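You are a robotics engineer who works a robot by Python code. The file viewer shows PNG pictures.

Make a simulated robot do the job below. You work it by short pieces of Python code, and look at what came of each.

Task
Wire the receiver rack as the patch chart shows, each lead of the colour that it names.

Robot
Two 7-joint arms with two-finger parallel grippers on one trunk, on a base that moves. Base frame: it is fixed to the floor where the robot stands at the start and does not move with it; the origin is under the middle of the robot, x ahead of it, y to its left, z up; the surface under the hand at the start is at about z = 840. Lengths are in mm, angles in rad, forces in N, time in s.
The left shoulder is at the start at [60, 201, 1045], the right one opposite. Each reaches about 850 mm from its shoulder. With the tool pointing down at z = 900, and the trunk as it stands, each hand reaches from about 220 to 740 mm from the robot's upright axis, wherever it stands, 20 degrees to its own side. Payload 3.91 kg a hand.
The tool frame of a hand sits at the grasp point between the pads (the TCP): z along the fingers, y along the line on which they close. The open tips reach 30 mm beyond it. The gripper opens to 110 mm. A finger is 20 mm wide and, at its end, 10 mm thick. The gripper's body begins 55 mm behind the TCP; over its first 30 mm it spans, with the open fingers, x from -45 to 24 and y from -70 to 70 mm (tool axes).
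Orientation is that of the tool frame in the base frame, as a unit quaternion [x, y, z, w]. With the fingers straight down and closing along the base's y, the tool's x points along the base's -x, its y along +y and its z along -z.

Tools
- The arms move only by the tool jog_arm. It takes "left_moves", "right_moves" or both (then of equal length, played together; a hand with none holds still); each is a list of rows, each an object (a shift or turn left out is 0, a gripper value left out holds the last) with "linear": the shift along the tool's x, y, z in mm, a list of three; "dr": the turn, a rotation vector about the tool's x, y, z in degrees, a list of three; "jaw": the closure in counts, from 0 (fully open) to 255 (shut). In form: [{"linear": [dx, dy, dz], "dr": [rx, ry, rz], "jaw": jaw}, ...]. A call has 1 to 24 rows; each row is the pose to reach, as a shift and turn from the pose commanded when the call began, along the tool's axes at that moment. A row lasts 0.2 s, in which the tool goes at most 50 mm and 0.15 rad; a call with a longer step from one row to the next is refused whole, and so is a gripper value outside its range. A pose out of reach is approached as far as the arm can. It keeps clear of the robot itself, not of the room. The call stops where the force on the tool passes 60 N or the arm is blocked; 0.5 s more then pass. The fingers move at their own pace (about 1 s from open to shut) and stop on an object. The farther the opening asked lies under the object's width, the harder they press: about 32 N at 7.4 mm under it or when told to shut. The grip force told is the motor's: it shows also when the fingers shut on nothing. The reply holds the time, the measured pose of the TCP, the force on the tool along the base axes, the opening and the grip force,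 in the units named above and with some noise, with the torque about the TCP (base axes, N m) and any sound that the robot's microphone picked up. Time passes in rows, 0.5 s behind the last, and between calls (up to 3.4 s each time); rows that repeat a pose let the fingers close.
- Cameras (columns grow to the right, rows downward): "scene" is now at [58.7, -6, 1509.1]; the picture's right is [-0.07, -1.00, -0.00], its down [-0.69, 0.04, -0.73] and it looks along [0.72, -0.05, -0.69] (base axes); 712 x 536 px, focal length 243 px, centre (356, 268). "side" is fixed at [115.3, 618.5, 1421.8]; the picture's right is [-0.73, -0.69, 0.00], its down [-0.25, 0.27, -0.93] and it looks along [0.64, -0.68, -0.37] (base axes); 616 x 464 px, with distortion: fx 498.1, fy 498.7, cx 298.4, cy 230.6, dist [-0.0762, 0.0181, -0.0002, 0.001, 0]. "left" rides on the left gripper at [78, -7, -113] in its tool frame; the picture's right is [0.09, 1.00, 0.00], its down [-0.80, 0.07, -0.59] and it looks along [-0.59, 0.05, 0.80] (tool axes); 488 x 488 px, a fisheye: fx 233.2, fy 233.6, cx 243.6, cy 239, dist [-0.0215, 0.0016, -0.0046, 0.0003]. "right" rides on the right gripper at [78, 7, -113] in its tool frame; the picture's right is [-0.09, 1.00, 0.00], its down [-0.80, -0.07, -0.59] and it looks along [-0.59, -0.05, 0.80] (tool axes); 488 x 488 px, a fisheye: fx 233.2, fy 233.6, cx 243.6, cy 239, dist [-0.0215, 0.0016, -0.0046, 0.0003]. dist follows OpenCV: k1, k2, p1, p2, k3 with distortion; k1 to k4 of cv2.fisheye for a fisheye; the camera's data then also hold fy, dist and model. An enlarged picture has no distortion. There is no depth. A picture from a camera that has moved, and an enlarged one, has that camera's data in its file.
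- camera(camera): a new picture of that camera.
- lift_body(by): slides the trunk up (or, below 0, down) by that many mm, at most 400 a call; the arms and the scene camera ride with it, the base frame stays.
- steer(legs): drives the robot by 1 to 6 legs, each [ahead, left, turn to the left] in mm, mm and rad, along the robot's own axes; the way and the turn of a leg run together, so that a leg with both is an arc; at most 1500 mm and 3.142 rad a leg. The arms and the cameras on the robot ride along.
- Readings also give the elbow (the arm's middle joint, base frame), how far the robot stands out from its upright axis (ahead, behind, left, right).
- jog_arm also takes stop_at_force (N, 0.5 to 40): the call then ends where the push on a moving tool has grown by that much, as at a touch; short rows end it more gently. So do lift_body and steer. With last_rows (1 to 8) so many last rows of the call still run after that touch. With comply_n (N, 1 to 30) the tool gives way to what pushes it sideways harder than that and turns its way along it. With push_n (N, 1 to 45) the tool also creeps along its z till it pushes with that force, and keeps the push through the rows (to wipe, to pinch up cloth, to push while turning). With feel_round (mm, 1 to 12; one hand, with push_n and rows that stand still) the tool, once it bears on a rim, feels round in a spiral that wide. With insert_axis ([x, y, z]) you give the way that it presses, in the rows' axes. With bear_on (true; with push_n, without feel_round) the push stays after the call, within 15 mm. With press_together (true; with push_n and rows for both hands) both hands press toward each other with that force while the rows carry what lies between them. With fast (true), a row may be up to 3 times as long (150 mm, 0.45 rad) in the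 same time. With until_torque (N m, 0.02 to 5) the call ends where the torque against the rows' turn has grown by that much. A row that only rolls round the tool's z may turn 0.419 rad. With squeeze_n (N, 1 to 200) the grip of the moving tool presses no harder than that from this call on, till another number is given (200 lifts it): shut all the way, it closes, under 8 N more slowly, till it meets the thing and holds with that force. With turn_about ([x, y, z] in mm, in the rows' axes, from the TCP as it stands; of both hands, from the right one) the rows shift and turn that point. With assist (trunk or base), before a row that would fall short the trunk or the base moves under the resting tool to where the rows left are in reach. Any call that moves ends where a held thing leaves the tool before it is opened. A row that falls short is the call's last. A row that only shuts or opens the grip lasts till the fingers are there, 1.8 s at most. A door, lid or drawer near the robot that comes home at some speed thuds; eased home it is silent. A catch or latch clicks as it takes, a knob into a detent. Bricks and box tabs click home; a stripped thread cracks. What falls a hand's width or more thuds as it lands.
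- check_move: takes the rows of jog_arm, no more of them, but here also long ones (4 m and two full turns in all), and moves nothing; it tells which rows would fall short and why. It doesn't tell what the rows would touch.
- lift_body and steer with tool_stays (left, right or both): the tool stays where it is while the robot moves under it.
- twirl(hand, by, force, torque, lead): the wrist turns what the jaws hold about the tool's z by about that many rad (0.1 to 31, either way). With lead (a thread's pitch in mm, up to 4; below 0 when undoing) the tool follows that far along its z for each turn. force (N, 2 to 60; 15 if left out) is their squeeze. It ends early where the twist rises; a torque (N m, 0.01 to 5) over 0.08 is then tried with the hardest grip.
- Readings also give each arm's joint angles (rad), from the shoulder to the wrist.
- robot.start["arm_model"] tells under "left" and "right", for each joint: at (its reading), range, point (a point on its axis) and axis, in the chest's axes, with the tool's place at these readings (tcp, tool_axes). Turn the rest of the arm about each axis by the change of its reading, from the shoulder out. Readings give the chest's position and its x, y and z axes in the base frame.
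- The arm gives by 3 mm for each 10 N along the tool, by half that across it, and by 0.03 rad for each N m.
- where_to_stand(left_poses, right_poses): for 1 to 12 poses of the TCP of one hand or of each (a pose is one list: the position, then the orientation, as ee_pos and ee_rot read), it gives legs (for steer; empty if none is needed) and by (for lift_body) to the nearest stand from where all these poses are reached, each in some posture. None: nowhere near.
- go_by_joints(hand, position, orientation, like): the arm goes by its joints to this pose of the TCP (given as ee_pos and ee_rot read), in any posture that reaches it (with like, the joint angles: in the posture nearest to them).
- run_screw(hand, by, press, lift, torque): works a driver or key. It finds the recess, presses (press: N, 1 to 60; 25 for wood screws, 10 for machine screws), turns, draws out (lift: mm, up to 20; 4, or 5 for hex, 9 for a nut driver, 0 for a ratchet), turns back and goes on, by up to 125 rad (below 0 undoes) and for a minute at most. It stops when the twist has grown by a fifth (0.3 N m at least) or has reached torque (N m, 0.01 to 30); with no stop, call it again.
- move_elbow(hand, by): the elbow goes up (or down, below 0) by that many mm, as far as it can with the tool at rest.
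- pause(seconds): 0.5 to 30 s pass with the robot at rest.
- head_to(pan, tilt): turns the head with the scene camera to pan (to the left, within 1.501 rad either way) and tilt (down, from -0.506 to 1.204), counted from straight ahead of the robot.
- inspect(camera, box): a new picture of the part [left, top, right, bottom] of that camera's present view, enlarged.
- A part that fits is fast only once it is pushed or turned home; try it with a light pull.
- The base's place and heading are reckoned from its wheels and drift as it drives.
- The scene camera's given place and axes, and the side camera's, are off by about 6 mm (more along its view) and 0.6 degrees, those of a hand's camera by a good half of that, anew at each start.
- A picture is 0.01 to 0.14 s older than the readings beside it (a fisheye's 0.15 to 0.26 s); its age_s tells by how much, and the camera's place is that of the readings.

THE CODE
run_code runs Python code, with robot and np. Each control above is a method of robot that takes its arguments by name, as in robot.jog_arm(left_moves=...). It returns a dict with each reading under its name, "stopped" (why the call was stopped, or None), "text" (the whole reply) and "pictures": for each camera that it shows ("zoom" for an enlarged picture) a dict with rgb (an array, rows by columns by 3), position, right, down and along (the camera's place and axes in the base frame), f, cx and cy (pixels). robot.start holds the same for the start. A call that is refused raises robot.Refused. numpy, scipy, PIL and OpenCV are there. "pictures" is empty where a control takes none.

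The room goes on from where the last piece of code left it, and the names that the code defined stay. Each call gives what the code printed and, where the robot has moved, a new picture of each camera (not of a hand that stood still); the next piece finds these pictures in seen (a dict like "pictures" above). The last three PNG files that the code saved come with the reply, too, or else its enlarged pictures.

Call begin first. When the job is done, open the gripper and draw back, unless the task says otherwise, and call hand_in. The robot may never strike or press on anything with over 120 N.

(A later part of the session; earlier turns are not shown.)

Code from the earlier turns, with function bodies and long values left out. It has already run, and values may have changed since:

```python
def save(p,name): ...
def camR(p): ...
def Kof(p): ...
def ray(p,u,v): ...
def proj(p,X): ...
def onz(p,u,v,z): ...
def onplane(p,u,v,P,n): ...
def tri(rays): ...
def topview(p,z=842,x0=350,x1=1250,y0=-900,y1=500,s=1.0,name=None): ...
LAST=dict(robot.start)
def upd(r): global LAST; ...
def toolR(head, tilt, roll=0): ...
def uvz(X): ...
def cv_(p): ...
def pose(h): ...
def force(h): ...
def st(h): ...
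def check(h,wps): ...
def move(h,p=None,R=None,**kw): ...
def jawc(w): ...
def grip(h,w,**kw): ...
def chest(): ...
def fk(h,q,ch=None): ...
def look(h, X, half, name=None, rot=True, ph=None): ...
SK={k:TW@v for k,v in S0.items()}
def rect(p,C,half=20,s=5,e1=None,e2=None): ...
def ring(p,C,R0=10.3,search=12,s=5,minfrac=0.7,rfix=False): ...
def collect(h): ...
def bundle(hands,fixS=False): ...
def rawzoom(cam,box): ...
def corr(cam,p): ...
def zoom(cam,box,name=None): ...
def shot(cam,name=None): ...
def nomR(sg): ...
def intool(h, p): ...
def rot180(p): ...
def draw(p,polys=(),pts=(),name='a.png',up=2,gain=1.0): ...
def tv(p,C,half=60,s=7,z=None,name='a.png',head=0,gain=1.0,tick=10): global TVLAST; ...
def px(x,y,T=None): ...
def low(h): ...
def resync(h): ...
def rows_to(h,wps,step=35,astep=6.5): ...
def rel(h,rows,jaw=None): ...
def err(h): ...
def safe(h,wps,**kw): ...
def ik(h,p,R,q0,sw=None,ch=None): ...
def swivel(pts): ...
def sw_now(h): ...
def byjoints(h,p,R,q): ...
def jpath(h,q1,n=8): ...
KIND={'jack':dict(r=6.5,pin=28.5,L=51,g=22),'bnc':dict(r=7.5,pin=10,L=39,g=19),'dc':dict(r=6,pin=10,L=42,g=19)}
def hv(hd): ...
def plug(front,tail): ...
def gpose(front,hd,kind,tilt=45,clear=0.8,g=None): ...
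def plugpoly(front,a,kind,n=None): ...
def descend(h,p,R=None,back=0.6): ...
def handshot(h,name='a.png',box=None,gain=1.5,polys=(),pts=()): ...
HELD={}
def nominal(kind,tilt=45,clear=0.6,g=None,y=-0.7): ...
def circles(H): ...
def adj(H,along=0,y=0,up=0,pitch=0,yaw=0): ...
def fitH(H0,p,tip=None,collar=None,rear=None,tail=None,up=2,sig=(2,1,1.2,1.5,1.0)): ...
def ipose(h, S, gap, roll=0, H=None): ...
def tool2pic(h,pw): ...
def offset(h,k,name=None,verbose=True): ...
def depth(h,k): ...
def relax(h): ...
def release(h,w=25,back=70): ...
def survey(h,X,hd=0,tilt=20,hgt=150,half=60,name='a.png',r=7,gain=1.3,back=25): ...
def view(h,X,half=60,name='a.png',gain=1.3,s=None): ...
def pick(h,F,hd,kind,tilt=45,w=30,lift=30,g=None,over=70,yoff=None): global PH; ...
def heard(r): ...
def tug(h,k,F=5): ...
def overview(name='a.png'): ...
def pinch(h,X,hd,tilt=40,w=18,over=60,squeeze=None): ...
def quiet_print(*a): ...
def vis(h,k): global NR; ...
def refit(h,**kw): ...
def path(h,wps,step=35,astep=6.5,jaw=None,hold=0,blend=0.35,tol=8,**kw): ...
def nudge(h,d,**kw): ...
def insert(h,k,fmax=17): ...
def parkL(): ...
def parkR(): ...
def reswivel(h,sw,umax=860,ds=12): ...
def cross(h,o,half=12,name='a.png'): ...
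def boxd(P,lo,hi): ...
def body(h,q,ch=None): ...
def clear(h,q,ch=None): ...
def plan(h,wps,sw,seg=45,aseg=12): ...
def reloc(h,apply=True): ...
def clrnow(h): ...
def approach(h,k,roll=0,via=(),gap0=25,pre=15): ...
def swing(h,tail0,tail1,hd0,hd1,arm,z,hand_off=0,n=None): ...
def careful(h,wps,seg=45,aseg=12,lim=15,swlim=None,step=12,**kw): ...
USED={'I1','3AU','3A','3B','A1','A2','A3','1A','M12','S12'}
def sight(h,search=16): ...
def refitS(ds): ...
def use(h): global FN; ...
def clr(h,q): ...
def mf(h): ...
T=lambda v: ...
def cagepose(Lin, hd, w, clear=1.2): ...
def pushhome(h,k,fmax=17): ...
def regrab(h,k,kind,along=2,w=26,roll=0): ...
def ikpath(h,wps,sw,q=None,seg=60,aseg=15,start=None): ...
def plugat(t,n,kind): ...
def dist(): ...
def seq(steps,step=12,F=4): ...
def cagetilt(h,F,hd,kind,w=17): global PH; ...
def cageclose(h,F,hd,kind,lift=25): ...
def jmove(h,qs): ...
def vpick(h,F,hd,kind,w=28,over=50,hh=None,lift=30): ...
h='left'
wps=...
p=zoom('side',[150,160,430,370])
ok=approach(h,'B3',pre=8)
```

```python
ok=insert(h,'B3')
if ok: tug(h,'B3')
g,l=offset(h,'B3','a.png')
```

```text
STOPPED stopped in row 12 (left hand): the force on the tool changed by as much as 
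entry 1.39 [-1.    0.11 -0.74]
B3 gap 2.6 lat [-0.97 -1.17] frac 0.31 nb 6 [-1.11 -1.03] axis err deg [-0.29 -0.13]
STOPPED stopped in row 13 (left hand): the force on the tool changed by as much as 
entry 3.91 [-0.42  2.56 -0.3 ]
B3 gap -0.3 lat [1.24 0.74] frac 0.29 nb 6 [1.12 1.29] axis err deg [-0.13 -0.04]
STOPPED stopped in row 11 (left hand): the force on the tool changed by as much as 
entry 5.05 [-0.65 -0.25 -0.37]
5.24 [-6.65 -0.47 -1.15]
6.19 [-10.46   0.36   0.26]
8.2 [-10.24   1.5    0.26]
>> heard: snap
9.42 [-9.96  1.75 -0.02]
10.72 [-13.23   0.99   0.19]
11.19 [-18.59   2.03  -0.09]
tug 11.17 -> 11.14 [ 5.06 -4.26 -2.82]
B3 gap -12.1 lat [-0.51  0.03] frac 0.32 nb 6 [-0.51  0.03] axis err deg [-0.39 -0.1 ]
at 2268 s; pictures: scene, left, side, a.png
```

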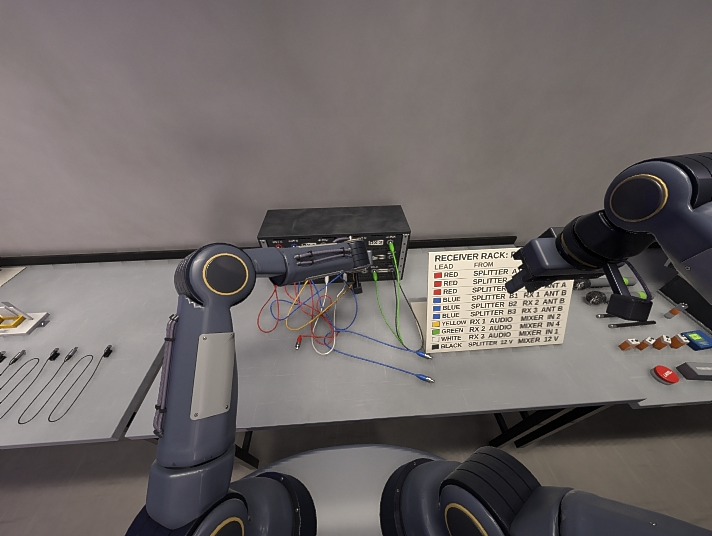

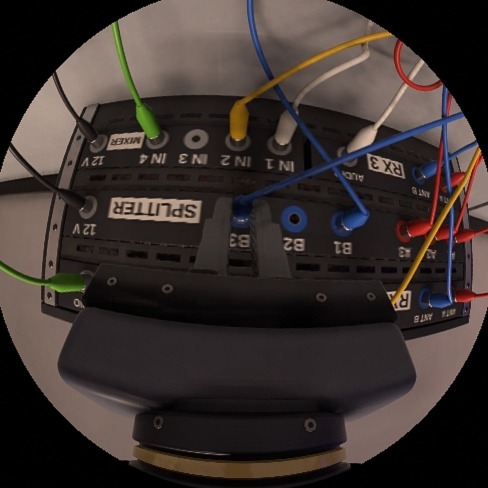

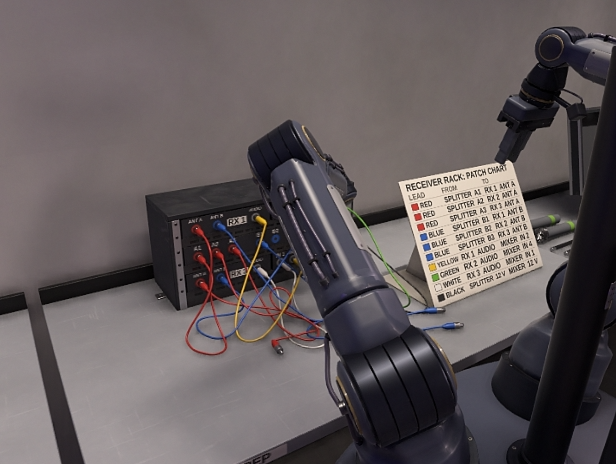

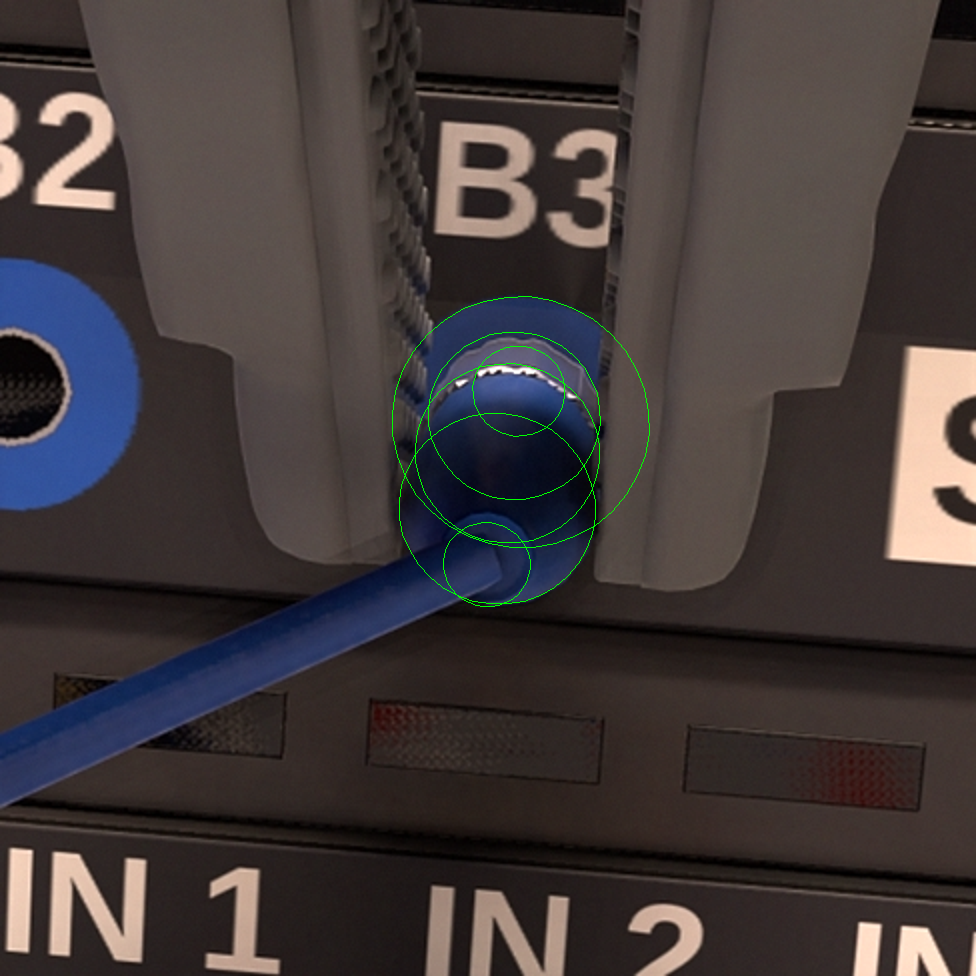

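```python
release(h,w=25); USED.add('B3')
r=careful(h,[(np.array([760,80,1110.]),toolR(5,35))],stop_at_force=4)
p=look(h,SK['B3']+[-20,20,-20],70,name='a.png')
r=parkL()
overview('b.png')
```

```text
left p=[ 757.61   79.64 1110.8 ] z=[ 0.57  0.05 -0.82] y=[-0.09  1.    0.  ] F=[-0.29  0.34 -0.5 ] w=24.6 gf=0.1 q=[-0.33  0.63  0.52  1.47 -1.12  1.14  1.22] el=[ 461.05  324.52 1329.1 ] stop=None 36 chart 159(6) rack 179(5)
at 2284 s; pictures: scene, left, side, a.png, b.png
```

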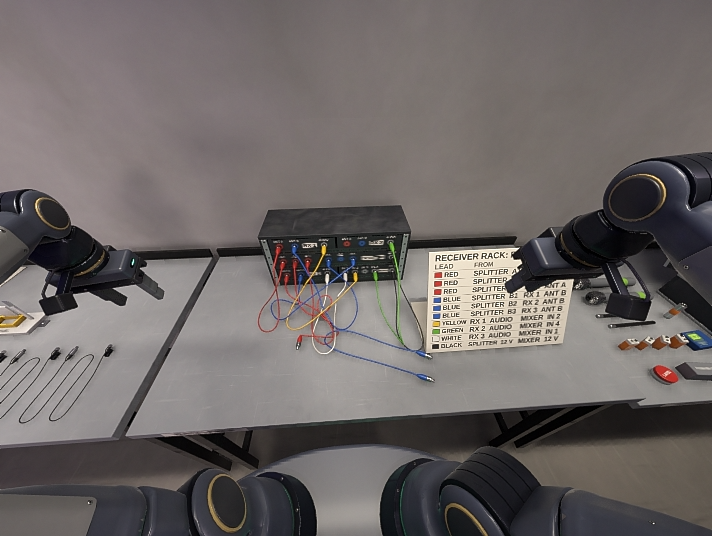

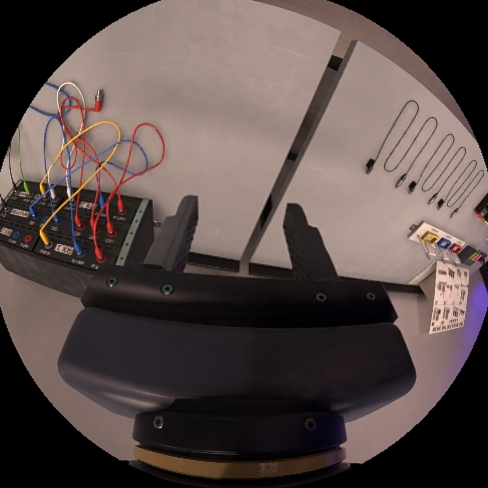

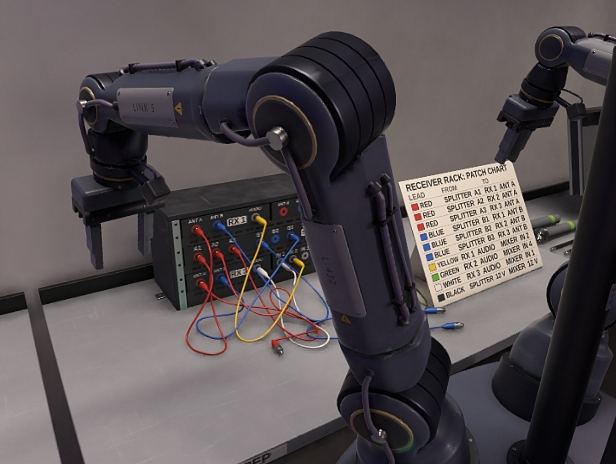

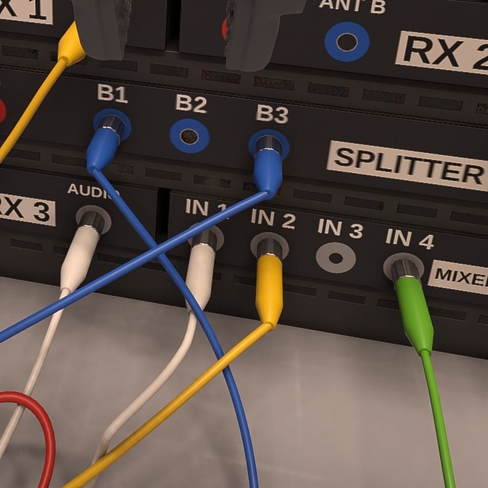

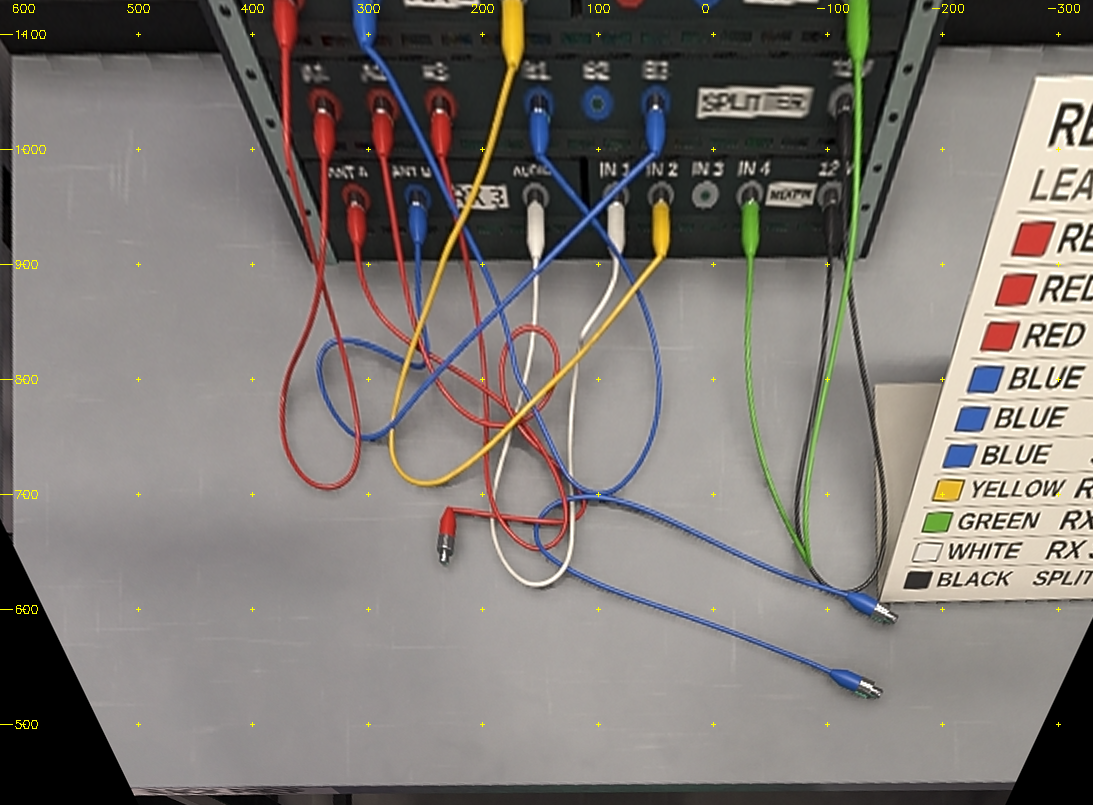

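```python
print(st('left')); print(st('right'))
for hh in ['left','right']:
    print(hh,[j['range'] for j in robot.start['arm_model'][hh]['joints']] if 'joints' in robot.start['arm_model'][hh] else robot.start['arm_model'][hh])
p=zoom('scene',[290,310,450,400]); save(p,'a.png')
```

```text
left p=[ 619.18  498.88 1151.2 ] z=[ 0.25  0.04 -0.97] y=[-0.17  0.98 -0.  ] F=[ 0.05 -0.19  0.5 ] w=59.7 gf=0.1 q=[ 0.56 -0.01  0.28  1.55 -0.3   1.25 -0.12] el=[ 266.83  401.31 1369.9 ] stop=None
right p=[ 538.68 -239.08 1216.7 ] z=[ 0.34 -0.   -0.94] y=[-0.  1. -0.] F=[ 0.   0.  -0.4] w=25.1 gf=0.1 q=[-0.42 -0.37 -0.24  1.72 -0.48  1.48  0.1 ] el=[ 165.88 -270.13 1333.8 ] stop=None
left {'at': [-0.62343, 0.24225, 0.07906, 1.17146, -0.30561, 1.94342, 0.62151], 'range': [[-2.25147, 2.25147], [-1.46608, 2.05949], [-2.56563, 2.56563], [0.03491, 2.6529], [-2.86234, 2.86234], [-2.00713, 2.00713], [-3.00197, 3.00197]], 'point': [[58.8, 146.4, -150.9], [58.6, 201.6, 0.3], [78.2, 222.1, 97.6], [124.0, 269.8, 324.8], [199.5, 215.7, 361.4], [360.0, 100.8, 439.0], [360.2, 100.7, 369.0]], 'axis': [[-0.0013, 0.3431, 0.9393], [0.5842, 0.7626, -0.2778], [-0.1934, -0.2016, -0.9602], [0.6446, 0.7117, -0.2793], [-0.7567, 0.5416, -0.3661], [0.5818, 0.8133, 0.0007], [-0.0022, 0.0007, 1.0]], 'slides': [False, False, False, False, False, False, False], 'tcp': [360.5, 100.6, 234.0], 'tool_axes': [[-1.0, -0.0005, -0.0022], [-0.0005, 1.0, -0.0007], [0.0022, -0.0007, -1.0]]}
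right {'at': [-0.36024, 0.19949, 0.08203, 1.06029, -0.36949, 2.0101, 0.30456], 'range': [[-2.25147, 2.25147], [-1.46608, 2.05949], [-2.56563, 2.56563], [0.03491, 2.6529], [-2.86234, 2.86234], [-2.00713, 2.00713], [-3.00197, 3.00197]], 'point': [[58.8, -146.0, -150.8], [58.6, -201.2, 0.3], [77.3, -228.6, 96.2], [120.8, -292.5, 319.8], [207.0, -265.4, 362.4], [389.9, -207.6, 452.9], [390.1, -207.7, 382.9]], 'axis': [[0.0013, 0.3427, -0.9395], [-0.3529, 0.8792, 0.3202], [0.1842, -0.2703, 0.945], [-0.427, 0.844, 0.3246], [0.8625, 0.2722, 0.4267], [-0.3, 0.9539, -0.0021], [0.0022, -0.0015, -1.0]], 'slides': [False, False, False, False, False, False, False], 'tcp': [390.4, -207.9, 247.9], 'tool_axes': [[-1.0, -0.0002, -0.0022], [-0.0002, 1.0, -0.0015], [0.0022, -0.0015, -1.0]]}
at 2284 s; pictures: a.png
```

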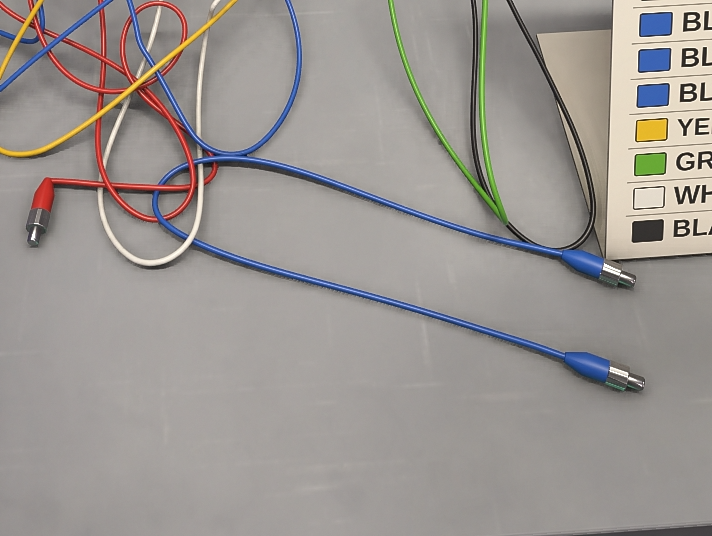

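```python
Fn=np.array([529,-138,847.]); hdn=-113
Ff=np.array([596,-150,847.]); hdf=-120
def test(h,F,hd,tilt,sws,kind='bnc'):
    p,R=gpose(F,hd,kind,tilt)
    for sw in sws:
        q=np.array(LAST[h+'_joint angles'])
        wps=[(np.array([p[0],p[1]+60,1050.]),toolR(hd/2,tilt/2)),(p+[0,0,90],R),(p,R)]
        print(h,hd,tilt,sw,end=' '); ikpath(h,wps,sw)
print(sw_now('left'),sw_now('right'))
test('left',Fn,hdn,45,[20,35,50])
test('right',Fn,hdn,45,[-10,-25,10])
test('right',Fn,hdn,0,[-10,-25])
test('left',Ff,hdf,45,[20,35,50])
test('right',np.array([660,-10,847.]),65,0,[-10,-25],'cable')
test('left',np.array([660,-10,847.]),-115,0,[20,35],'cable')
test('left',np.array([660,-10,847.]),65,0,[20,35],'cable')
```

```text
25.161943548521137 -50.54178649658259
left -113 45 20 left end q [ 2.09 -1.1   2.55  1.79  1.42  1.01 -2.4 ] err 26.8 min clr [ 69. 253.]
left -113 45 35 left end q [-2.23 -1.29 -2.12  2.3  -1.05  0.45 -1.04] err 253.6 min clr [269. 294.]
left -113 45 50 left end q [-2.23 -1.45 -2.09  2.25 -1.25  0.54 -0.9 ] err 232.9 min clr [249. 294.]
right -113 45 -10 right end q [ 2.23 -0.92  2.55  2.06 -0.42  1.04  2.72] err 29.4 min clr [ 78. 265.]
right -113 45 -25 right end q [-0.31  0.86  0.03  1.95 -0.81  1.33  2.98] err 20.1 min clr [ 42. 239.]
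right -113 45 10 right end q [ 2.23 -1.02  2.48  2.   -0.34  1.02  2.63] err 8.8 min clr [ 60. 253.]
right -113 0 -10 right end q [ 2.23 -0.44  2.2   2.38 -0.03  0.47  2.02] err 36.3 min clr [ 82. 287.]
right -113 0 -25 right end q [ 0.17  0.42  0.21  2.31 -0.85  0.6   2.75] err 0.0 min clr [ 49. 287.]
left -120 45 20 left end q [ 2.23 -1.24  2.55  1.43  1.25  1.17 -2.28] err 24.9 min clr [ 19. 169.]
left -120 45 35 left end q [-2.23 -1.38 -2.07  2.15 -0.97  0.58 -1.23] err 282.8 min clr [258. 267.]
left -120 45 50 left end q [-2.23 -1.45 -2.04  2.13 -1.07  0.63 -1.15] err 263.8 min clr [249. 263.]
right 65 0 -10 right end q [ 2.23 -0.8   2.42  1.93  0.19  0.64 -0.96] err 43.7 min clr [ 93. 180.]
right 65 0 -25 right end q [-0.15  0.75  0.15  1.82 -0.64  0.78 -0.35] err 0.0 min clr [ 57. 163.]
left -115 0 20 left end q [ 2.14 -1.08  2.55  1.51  0.35  0.86 -1.64] err 24.0 min clr [ 85. 174.]
left -115 0 35 left end q [-0.41  1.09  0.37  1.44 -0.74  1.02 -0.87] err 0.0 min clr [ 66. 165.]
left 65 0 20 left end q [ 2.14 -1.08  2.55  1.51  0.35  0.86  1.51] err 24.0 min clr [ 78. 166.]
left 65 0 35 left end q [-0.41  1.09  0.37  1.44 -0.74  1.02  2.27] err 0.0 min clr [ 57. 163.]
at 2284 s; pictures: none, as the robot has not moved
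```

```python
def sol(h,p,R,sws,seeds):
    for sw in sws:
        best=None
        for s in seeds:
            q,e=ik(h,p,R,s,sw)
            if e<1.5 and abs(q[0])<1.8:
                print(h,'sw',sw,round(swivel(fk(h,q)[2])),q.round(2),round(e,1),np.round(clr(h,q)),'el',fk(h,q)[2][3].round()); best=q; break
        if best is None: print(h,sw,'none')
SL=[[-0.4,1.0,0.37,1.6,-0.8,1.0,-1.0],[-0.4,1.0,0.37,1.6,-0.8,1.0,2.5],[-0.4,1.0,0.37,1.6,0.8,1.0,-2.0]]
SR=[[-0.1,0.7,0.1,1.9,-0.7,1.0,2.5],[-0.1,0.7,0.1,1.9,-0.7,1.0,-2.5],[-0.1,0.7,0.1,1.9,0.7,1.0,1.5]]
p,R=gpose(Fn,hdn,'bnc',45); print('near 45',p); sol('left',p,R,[25,35,45,60],SL); sol('right',p,R,[-15,-25,-40,-55],SR)
p,R=gpose(Fn,hdn,'bnc',0); print('near 0',p); sol('left',p,R,[25,35,45,60],SL); sol('right',p,R,[-15,-25,-40,-55],SR)
p,R=gpose(np.array([590,-20,847.]),-115,'bnc',45); print('far moved 45',p); sol('left',p,R,[25,35,45,60],SL)
p,R=gpose(np.array([560,0,847.]),-90,'bnc',45); print('far moved 45',p); sol('left',p,R,[25,35,45,60],SL)
print(fk('left',LAST['left_joint angles'])[2].round(), fk('right',LAST['right_joint angles'])[2].round())
```

```text
near 45 [ 542.73 -105.65  869.38]
left sw 25 25 [-0.49  1.06  0.17  1.74  0.75  0.5  -2.04] 0.0 [ 52. 253.] el [ 533.  214. 1255.]
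left sw 35 35 [-0.35  1.09  0.35  1.74  0.41  0.43 -1.78] 0.0 [ 52. 253.] el [ 554.  245. 1234.]
left sw 45 45 [-0.23  1.15  0.53  1.74 -0.01  0.4  -1.44] 0.0 [ 52. 253.] el [ 573.  273. 1206.]
left sw 60 60 [-0.06  1.26  0.76  1.74 -0.61  0.46 -0.96] 0.0 [ 52. 250.] el [ 594.  306. 1155.]
right -15 none
right -25 none
right -40 none
right sw -55 -55 [ 0.22  1.06  0.72  1.98 -1.15  1.76 -2.92] 0.0 [ 52. 253.] el [ 564. -231. 1185.]
near 0 [ 537.21 -118.67  871.1 ]
left sw 25 25 [-0.81  1.14  0.26  1.46 -0.55  0.94 -0.61] 0.0 [ 49. 294.] el [ 485.  128. 1260.]
left sw 35 35 [-0.7   1.18  0.44  1.46 -0.74  1.01 -0.49] 0.0 [ 49. 294.] el [ 513.  145. 1242.]
left sw 45 45 [-0.59  1.24  0.61  1.46 -0.91  1.1  -0.4 ] 0.0 [ 49. 294.] el [ 538.  159. 1217.]
left sw 60 60 [-0.46  1.35  0.85  1.46 -1.14  1.26 -0.3 ] 0.0 [ 49. 280.] el [ 568.  176. 1173.]
right sw -15 -15 [-0.2   0.42 -0.22  2.31 -0.58  0.49  2.51] 0.0 [ 49. 294.] el [ 412. -194. 1352.]
right sw -25 -25 [ 0.17  0.42  0.21  2.31 -0.85  0.6   2.75] 0.0 [ 49. 294.] el [ 413. -242. 1334.]
right sw -40 -40 [ 0.62  0.53  0.74  2.31 -1.1   0.8   2.97] 0.0 [ 49. 294.] el [ 416. -307. 1293.]
right -55 none
far moved 45 [604.85  11.85 869.38]
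left sw 25 25 [-0.22  0.96  0.12  1.73  0.54  0.73 -2.11] 0.0 [141. 186.] el [ 543.  300. 1255.]
left sw 35 35 [-0.07  0.99  0.33  1.73  0.28  0.67 -1.91] 0.0 [141. 186.] el [ 554.  335. 1233.]
left sw 45 45 [ 0.07  1.04  0.52  1.73 -0.01  0.65 -1.69] 0.0 [141. 186.] el [ 563.  367. 1205.]
left sw 60 60 [ 0.24  1.16  0.77  1.73 -0.42  0.7  -1.37] 0.0 [141. 186.] el [ 572.  406. 1154.]
far moved 45 [560.    35.14 869.38]
left sw 25 25 [-0.19  0.81  0.13  2.15  1.38  0.33 -2.66] 0.0 [197. 270.] el [ 513.  326. 1286.]
left sw 35 35 [ 0.01  0.85  0.36  2.15  1.12  0.18 -2.46] 0.0 [197. 270.] el [ 525.  367. 1261.]
left sw 45 45 [ 0.18  0.92  0.56  2.15 -0.07  0.08 -1.33] 0.0 [197. 270.] el [ 535.  404. 1230.]
left sw 60 60 [ 0.38  1.06  0.82  2.15 -1.3   0.26 -0.2 ] 0.0 [197. 270.] el [ 544.  449. 1171.]
[[ 273.  232.  901.]
 [ 272.  287. 1052.]
 [ 271.  321. 1148.]
 [ 267.  401. 1370.]
 [ 363.  429. 1364.]
 [ 566.  489. 1350.]
 [ 584.  492. 1282.]] [[ 275.  -60.  901.]
 [ 276. -116. 1052.]
 [ 243. -162. 1136.]
 [ 166. -271. 1332.]
 [ 262. -261. 1357.]
 [ 466. -238. 1410.]
 [ 490. -239. 1344.]]
at 2284 s; pictures: none, as the robot has not moved
```

```python
ok=careful('right',[(np.array([490,-430,1220.]),toolR(-10,20))],stop_at_force=4,step=25)
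h='left'
upd(robot.move_elbow(hand=h,by=-25)); resync(h); print(sw_now(h))
wps=[(np.array([600,300,1080.]),toolR(-30,5)),(np.array([580,100,1030.]),toolR(-80,5)),(np.array([560,-50,990.]),toolR(-113,10))]
ikpath(h,wps,sw_now(h))
ok=careful(h,wps,stop_at_force=4,step=25); print(ok,dist())
view(h,np.array([560,-120,847.]),70,'a.png')
```

```text
right p=[ 489.93 -430.01 1220.7 ] z=[ 0.34 -0.05 -0.94] y=[0.17 0.99 0.  ] F=[-0.29  0.34  0.1 ] w=25.1 gf=0.1 q=[-0.37 -0.39 -0.71  1.42 -0.48  1.51 -0.34] el=[ 159.74 -267.85 1332.9 ] stop=None -54 chart 304(5) rack 495(5)
39.853909760561756
left end q [-2.23 -0.11 -1.42  2.25 -0.19  0.8  -1.04] err 210.6 min clr [316. 250.]
SHORT by [ 5.19 43.62  9.6 ] [-0.   -0.    0.18]
False 718
at 2313 s; pictures: scene, right, left, side, a.png
```

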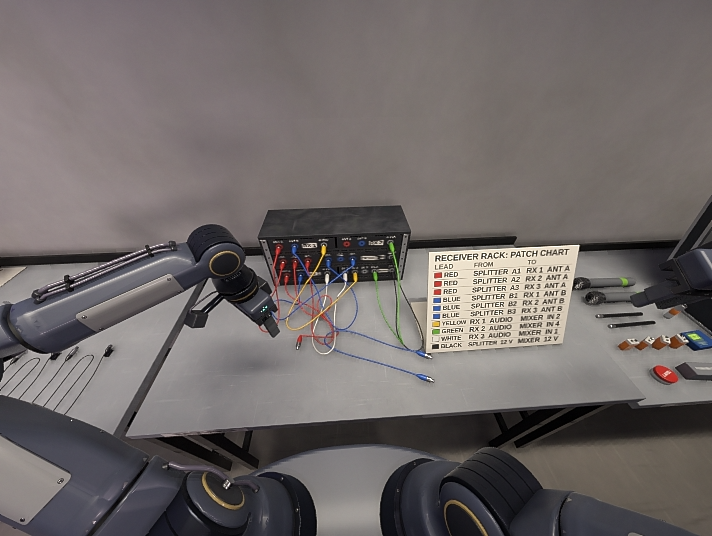

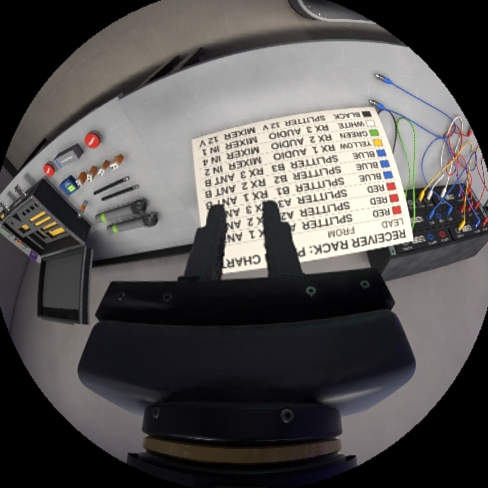

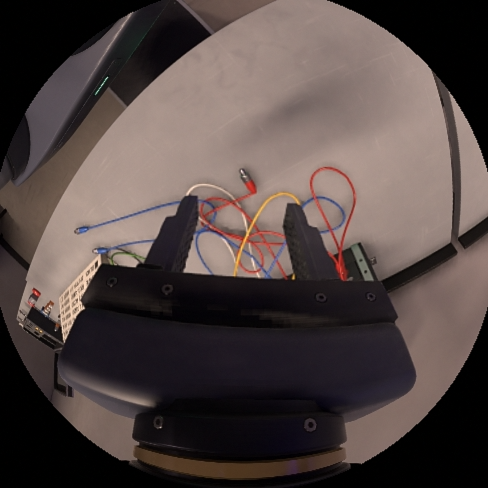

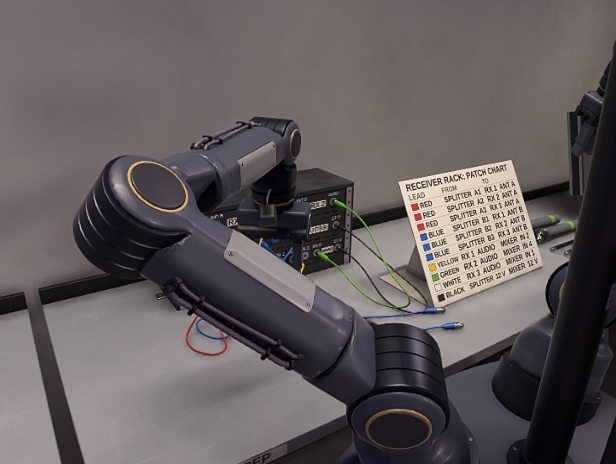

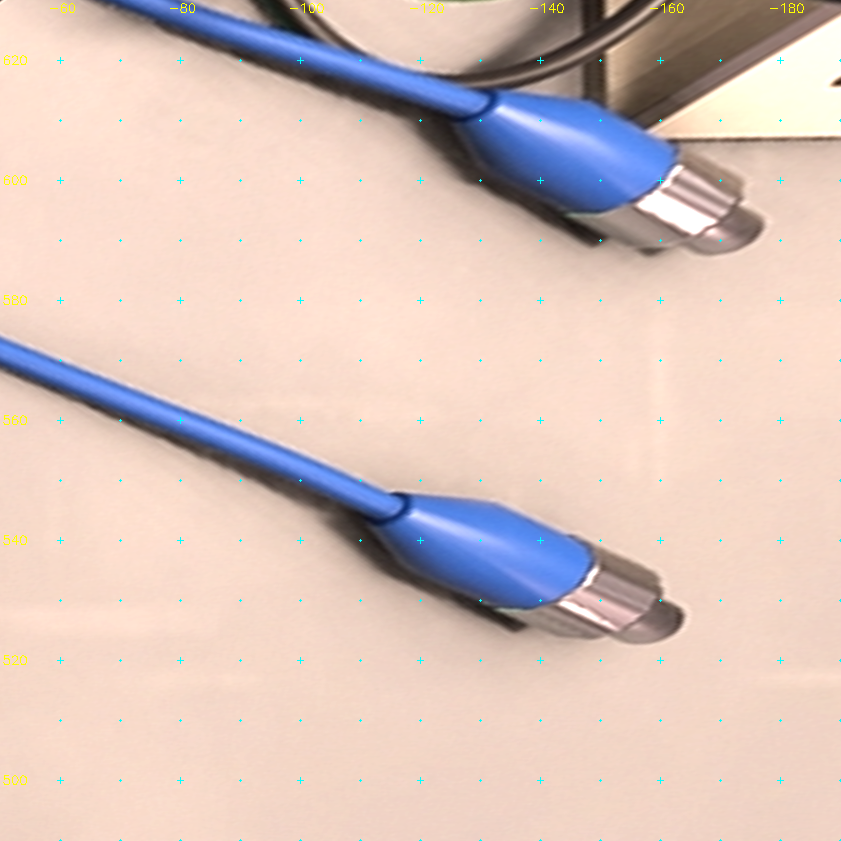

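```python
resync(h); print(st(h),sw_now(h))
```

```text
left p=[ 597.19  263.62 1069.6 ] z=[ 0.07 -0.06 -1.  ] y=[0.64 0.77 0.  ] F=[ 0.32 -0.44  0.5 ] w=59.7 gf=0.0 q=[-2.26 -0.61 -1.53  1.89 -0.86  1.52  0.23] el=[ 396.07  522.99 1263.2 ] stop=None 66.18058545395057
at 2313 s; pictures: none, as the robot has not moved
```

```python
q0=np.array(LAST['left_joint angles'])
def jcheck(h,qa,qb,n=10):
    for t in np.linspace(0,1,n+1):
        q=np.array(qa)*(1-t)+np.array(qb)*t; p,R,pts=fk(h,q)
        print(round(t,1),p.round(),R[:,2].round(2),np.round(clr(h,q)),'el',pts[3].round(),'zmin',round((body(h,q)[-12:,2]-body(h,q)[-12:,3]).min()))
qs,e=ik(h,np.array([690,400,1130.]),toolR(-30,10),[0.4,0.2,0.44,1.52,-0.44,1.16,0.07],35); print(qs,e)
jcheck(h,q0,qs)
```

```text
[ 0.51  0.26  0.58  1.41 -0.42  1.37 -0.46] 0.00029221314696536863
0.0 [ 595.  261. 1071.] [ 0.07 -0.06 -1.  ] [371. 247.] el [ 394.  522. 1263.] zmin 1122
0.1 [ 599.  302. 1114.] [ 0.18 -0.09 -0.98] [416. 268.] el [ 338.  532. 1276.] zmin 1162
0.2 [ 596.  333. 1154.] [ 0.27 -0.07 -0.96] [452. 302.] el [ 290.  524. 1293.] zmin 1197
0.3 [ 591.  353. 1188.] [ 0.34 -0.01 -0.94] [476. 334.] el [ 255.  502. 1313.] zmin 1225
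0.4 [ 591.  360. 1211.] [ 0.37  0.05 -0.93] [485. 354.] el [ 236.  473. 1333.] zmin 1244
0.5 [ 598.  360. 1223.] [ 0.37  0.11 -0.92] [482. 356.] el [ 234.  442. 1350.] zmin 1252
0.6 [ 613.  358. 1221.] [ 0.34  0.14 -0.93] [471. 340.] el [ 248.  417. 1364.] zmin 1250
0.7 [ 633.  358. 1207.] [ 0.29  0.14 -0.95] [459. 310.] el [ 273.  403. 1370.] zmin 1239
0.8 [ 655.  364. 1184.] [ 0.23  0.1  -0.97] [454. 273.] el [ 302.  401. 1369.] zmin 1221
0.9 [ 675.  377. 1156.] [ 0.18  0.03 -0.98] [461. 239.] el [ 329.  414. 1360.] zmin 1200
1.0 [ 690.  400. 1130.] [ 0.15 -0.09 -0.98] [483. 218.] el [ 348.  440. 1344.] zmin 1180
at 2313 s; pictures: none, as the robot has not moved
```

```python
ok=jmove(h,[qs]); resync(h); print(ok,st(h),sw_now(h))
pg,Rg=gpose(Fn,hdn,'bnc',45)
q1,e=ik(h,np.array([650,130,1080.]),toolR(-80,15),[-0.3,0.8,0.4,1.5,-0.6,1.0,-0.6],38); print(q1,e)
q2,e=ik(h,pg+[8,20,110],toolR(-113,40),[-0.35,1.0,0.35,1.74,0.2,0.6,-1.6],40); print(q2,e)
jcheck(h,LAST['left_joint angles'],q1,5); jcheck(h,q1,q2,5)
```

```text
[ 690.  400. 1130.] [483. 218.] zmin 1071.0
  dq 0.08
True left p=[ 691.05  399.86 1130.3 ] z=[ 0.15 -0.09 -0.98] y=[ 0.5   0.86 -0.  ] F=[ 1.02  0.05 -0.7 ] w=59.7 gf=0.0 q=[ 0.45  0.25  0.5   1.41 -0.39  1.37 -0.48] el=[ 348.37  432.62 1349.6 ] stop=None 33.357233051895314
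[ 0.02  0.46  0.65  1.63 -0.41  1.18 -0.67] 0.00031453815895053096
[-0.28  0.86  0.57  1.72 -0.04  0.66 -1.22] 0.0003997780682519969
0.0 [ 688.  401. 1131.] [ 0.15 -0.09 -0.98] [484. 220.] el [ 346.  436. 1346.] zmin 1181
0.2 [ 696.  346. 1119.] [ 0.14 -0.13 -0.98] [435. 183.] el [ 362.  433. 1343.] zmin 1168
0.4 [ 696.  290. 1108.] [ 0.13 -0.17 -0.98] [388. 170.] el [ 378.  428. 1341.] zmin 1157
0.6 [ 688.  235. 1099.] [ 0.1  -0.2  -0.97] [346. 168.] el [ 393.  420. 1338.] zmin 1147
0.8 [ 673.  181. 1089.] [ 0.08 -0.23 -0.97] [311. 176.] el [ 408.  409. 1336.] zmin 1137
1.0 [ 650.  130. 1080.] [ 0.04 -0.25 -0.97] [265. 194.] el [ 421.  397. 1335.] zmin 1128
0.0 [ 650.  130. 1080.] [ 0.04 -0.25 -0.97] [265. 194.] el [ 421.  397. 1335.] zmin 1128
0.2 [ 639.   80. 1059.] [-0.02 -0.35 -0.94] [215. 195.] el [ 445.  383. 1326.] zmin 1102
0.4 [ 622.   33. 1039.] [-0.08 -0.43 -0.9 ] [170. 203.] el [ 467.  366. 1316.] zmin 1078
0.6 [ 601.  -10. 1019.] [-0.14 -0.5  -0.85] [134. 215.] el [ 487.  346. 1306.] zmin 1048
0.8 [ 577.  -50. 1000.] [-0.2  -0.55 -0.81] [109. 233.] el [ 504.  323. 1294.] zmin 1017
1.0 [551. -86. 979.] [-0.25 -0.59 -0.77] [ 98. 255.] el [ 519.  298. 1282.] zmin 987
at 2318 s; pictures: scene, left, side
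```

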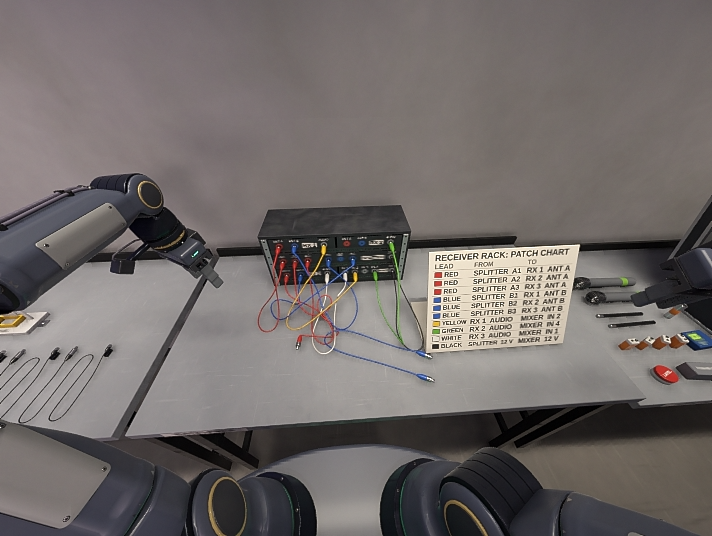

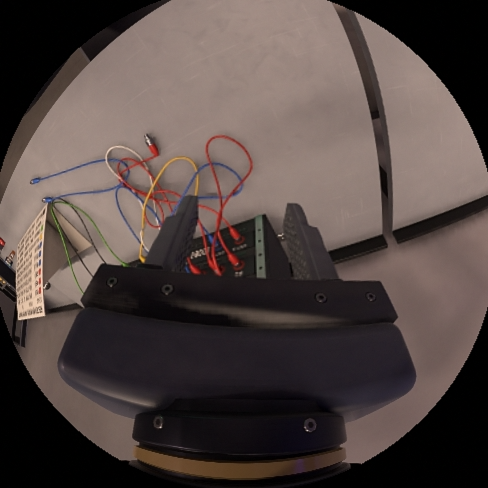

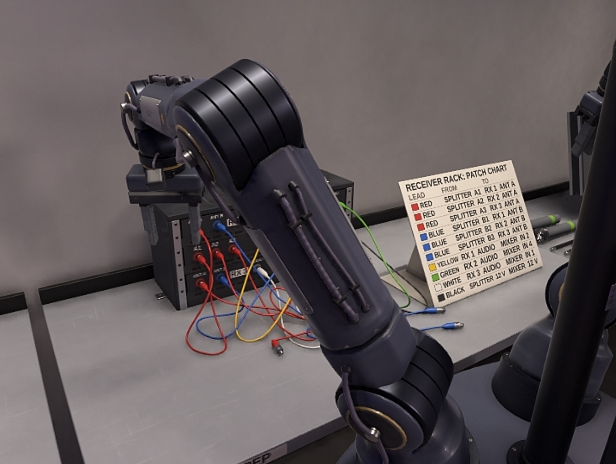

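```python
ok=jmove(h,[q1,q2]); resync(h); grip(h,26); print(ok,st(h),sw_now(h))
view(h,np.array([540,-120,847.]),50,'a.png')
```

```text
[ 650.  130. 1080.] [265. 194.] zmin 1080.0
  dq 0.01
[551. -86. 979.] [ 98. 255.] zmin 979.0
  dq 0.02
True left p=[550.75 -86.19 980.6 ] z=[-0.26 -0.59 -0.77] y=[ 0.92 -0.39 -0.01] F=[-0.15 -0.24 -0.6 ] w=25.7 gf=0.0 q=[-0.27  0.86  0.58  1.73 -0.06  0.66 -1.2 ] el=[ 519.26  300.73 1283.  ] stop=None 40.43458160141768
at 2322 s; pictures: scene, left, side, a.png
```

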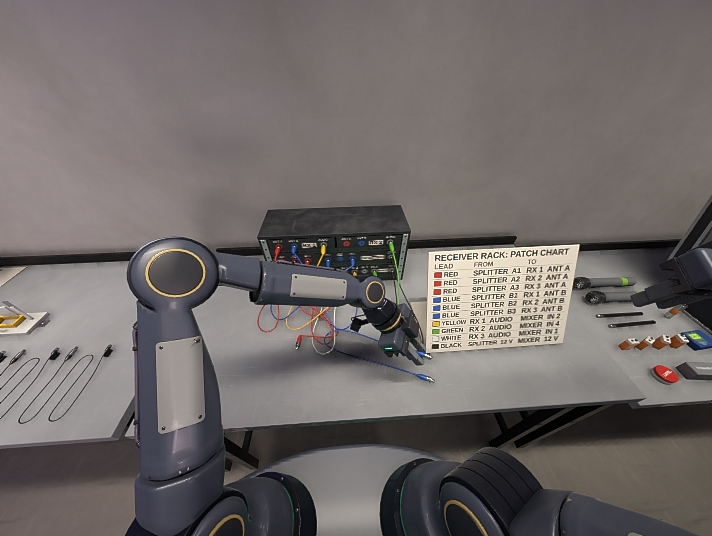

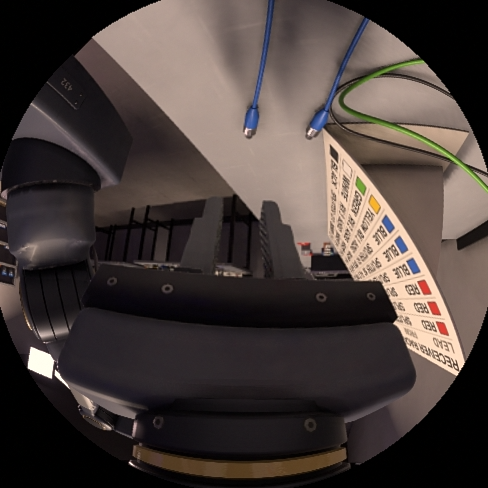

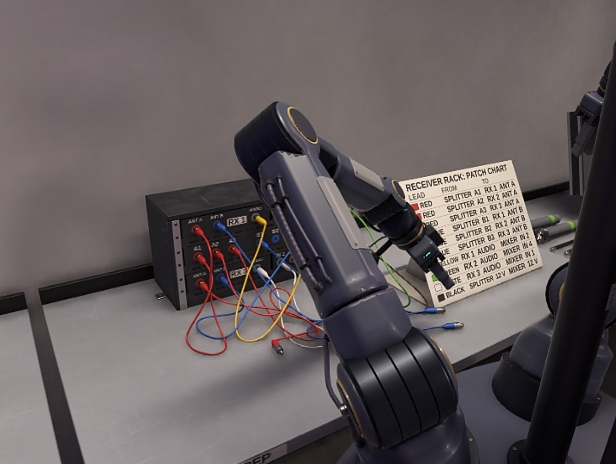

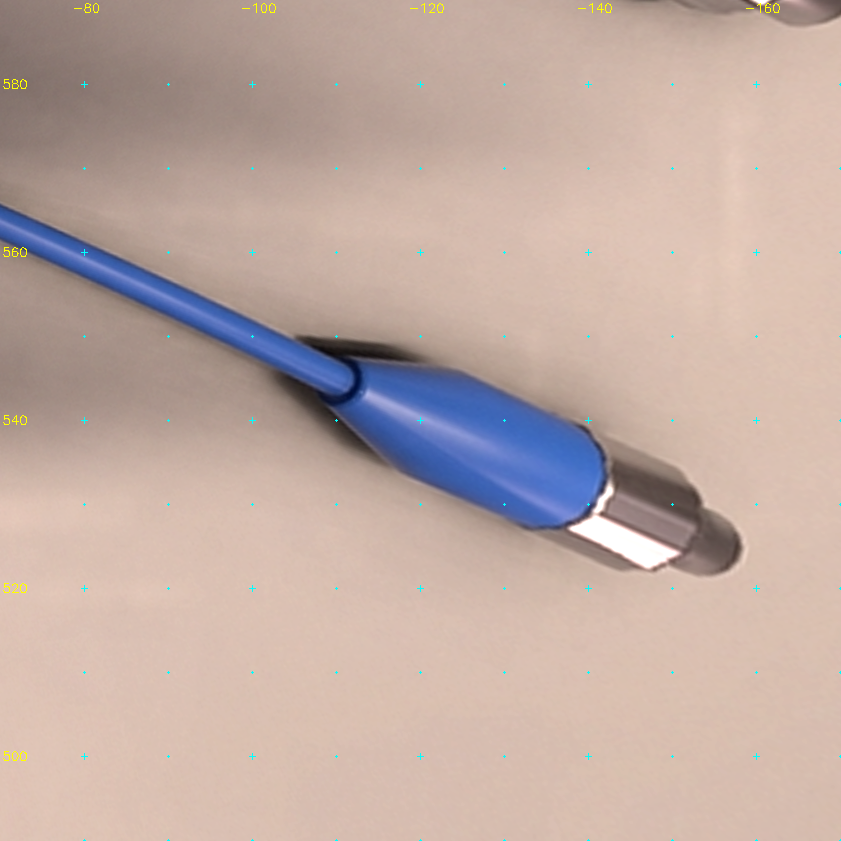

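```python
print(KIND['bnc'])
F,hd=plugat((340,380),(708,543),'bnc'); T=px(340,380); F2=T+38.2*hv(hd); print(F2)
pg,Rg=gpose(F2,hd,'bnc',45)
ok=careful(h,[(pg+[0,0,60],Rg)],stop_at_force=3)
if ok: pick(h,F2,hd,'bnc',tilt=45,w=26,over=45)
```

```text
{'r': 6.9, 'pin': 10, 'L': 39.5, 'g': 21, 'rp': 4.0, 'rt': 2.8, 'cyl': 27}
F [ 529.1 -145.9  847. ] hd -113.9 len 47.9
[ 529.29 -145.4   847.  ]
left p=[ 544.76 -113.76  927.8 ] z=[-0.28 -0.65 -0.71] y=[ 0.91 -0.4   0.01] F=[ 0.22 -0.87  0.8 ] w=25.7 gf=0.1 q=[-0.24  1.04  0.61  1.73 -0.07  0.51 -1.29] el=[ 557.85  284.92 1236.  ] stop=None 46 chart 66(6) rack 253(3)
STOPPED stopped in row 11 (left hand): the force on the tool changed by as much as 
touch 839.6
width 12.7
left p=[ 542.29 -112.52  897.7 ] z=[-0.29 -0.65 -0.71] y=[ 0.91 -0.41  0.  ] F=[0.8 0.1 0.3] w=12.7 gf=31.8 q=[-0.23  1.11  0.59  1.73 -0.1   0.46 -1.31] el=[ 565.51  280.24 1215.3 ] stop=None 47
at 2332 s; pictures: scene, left, side, a.png, b.png
```

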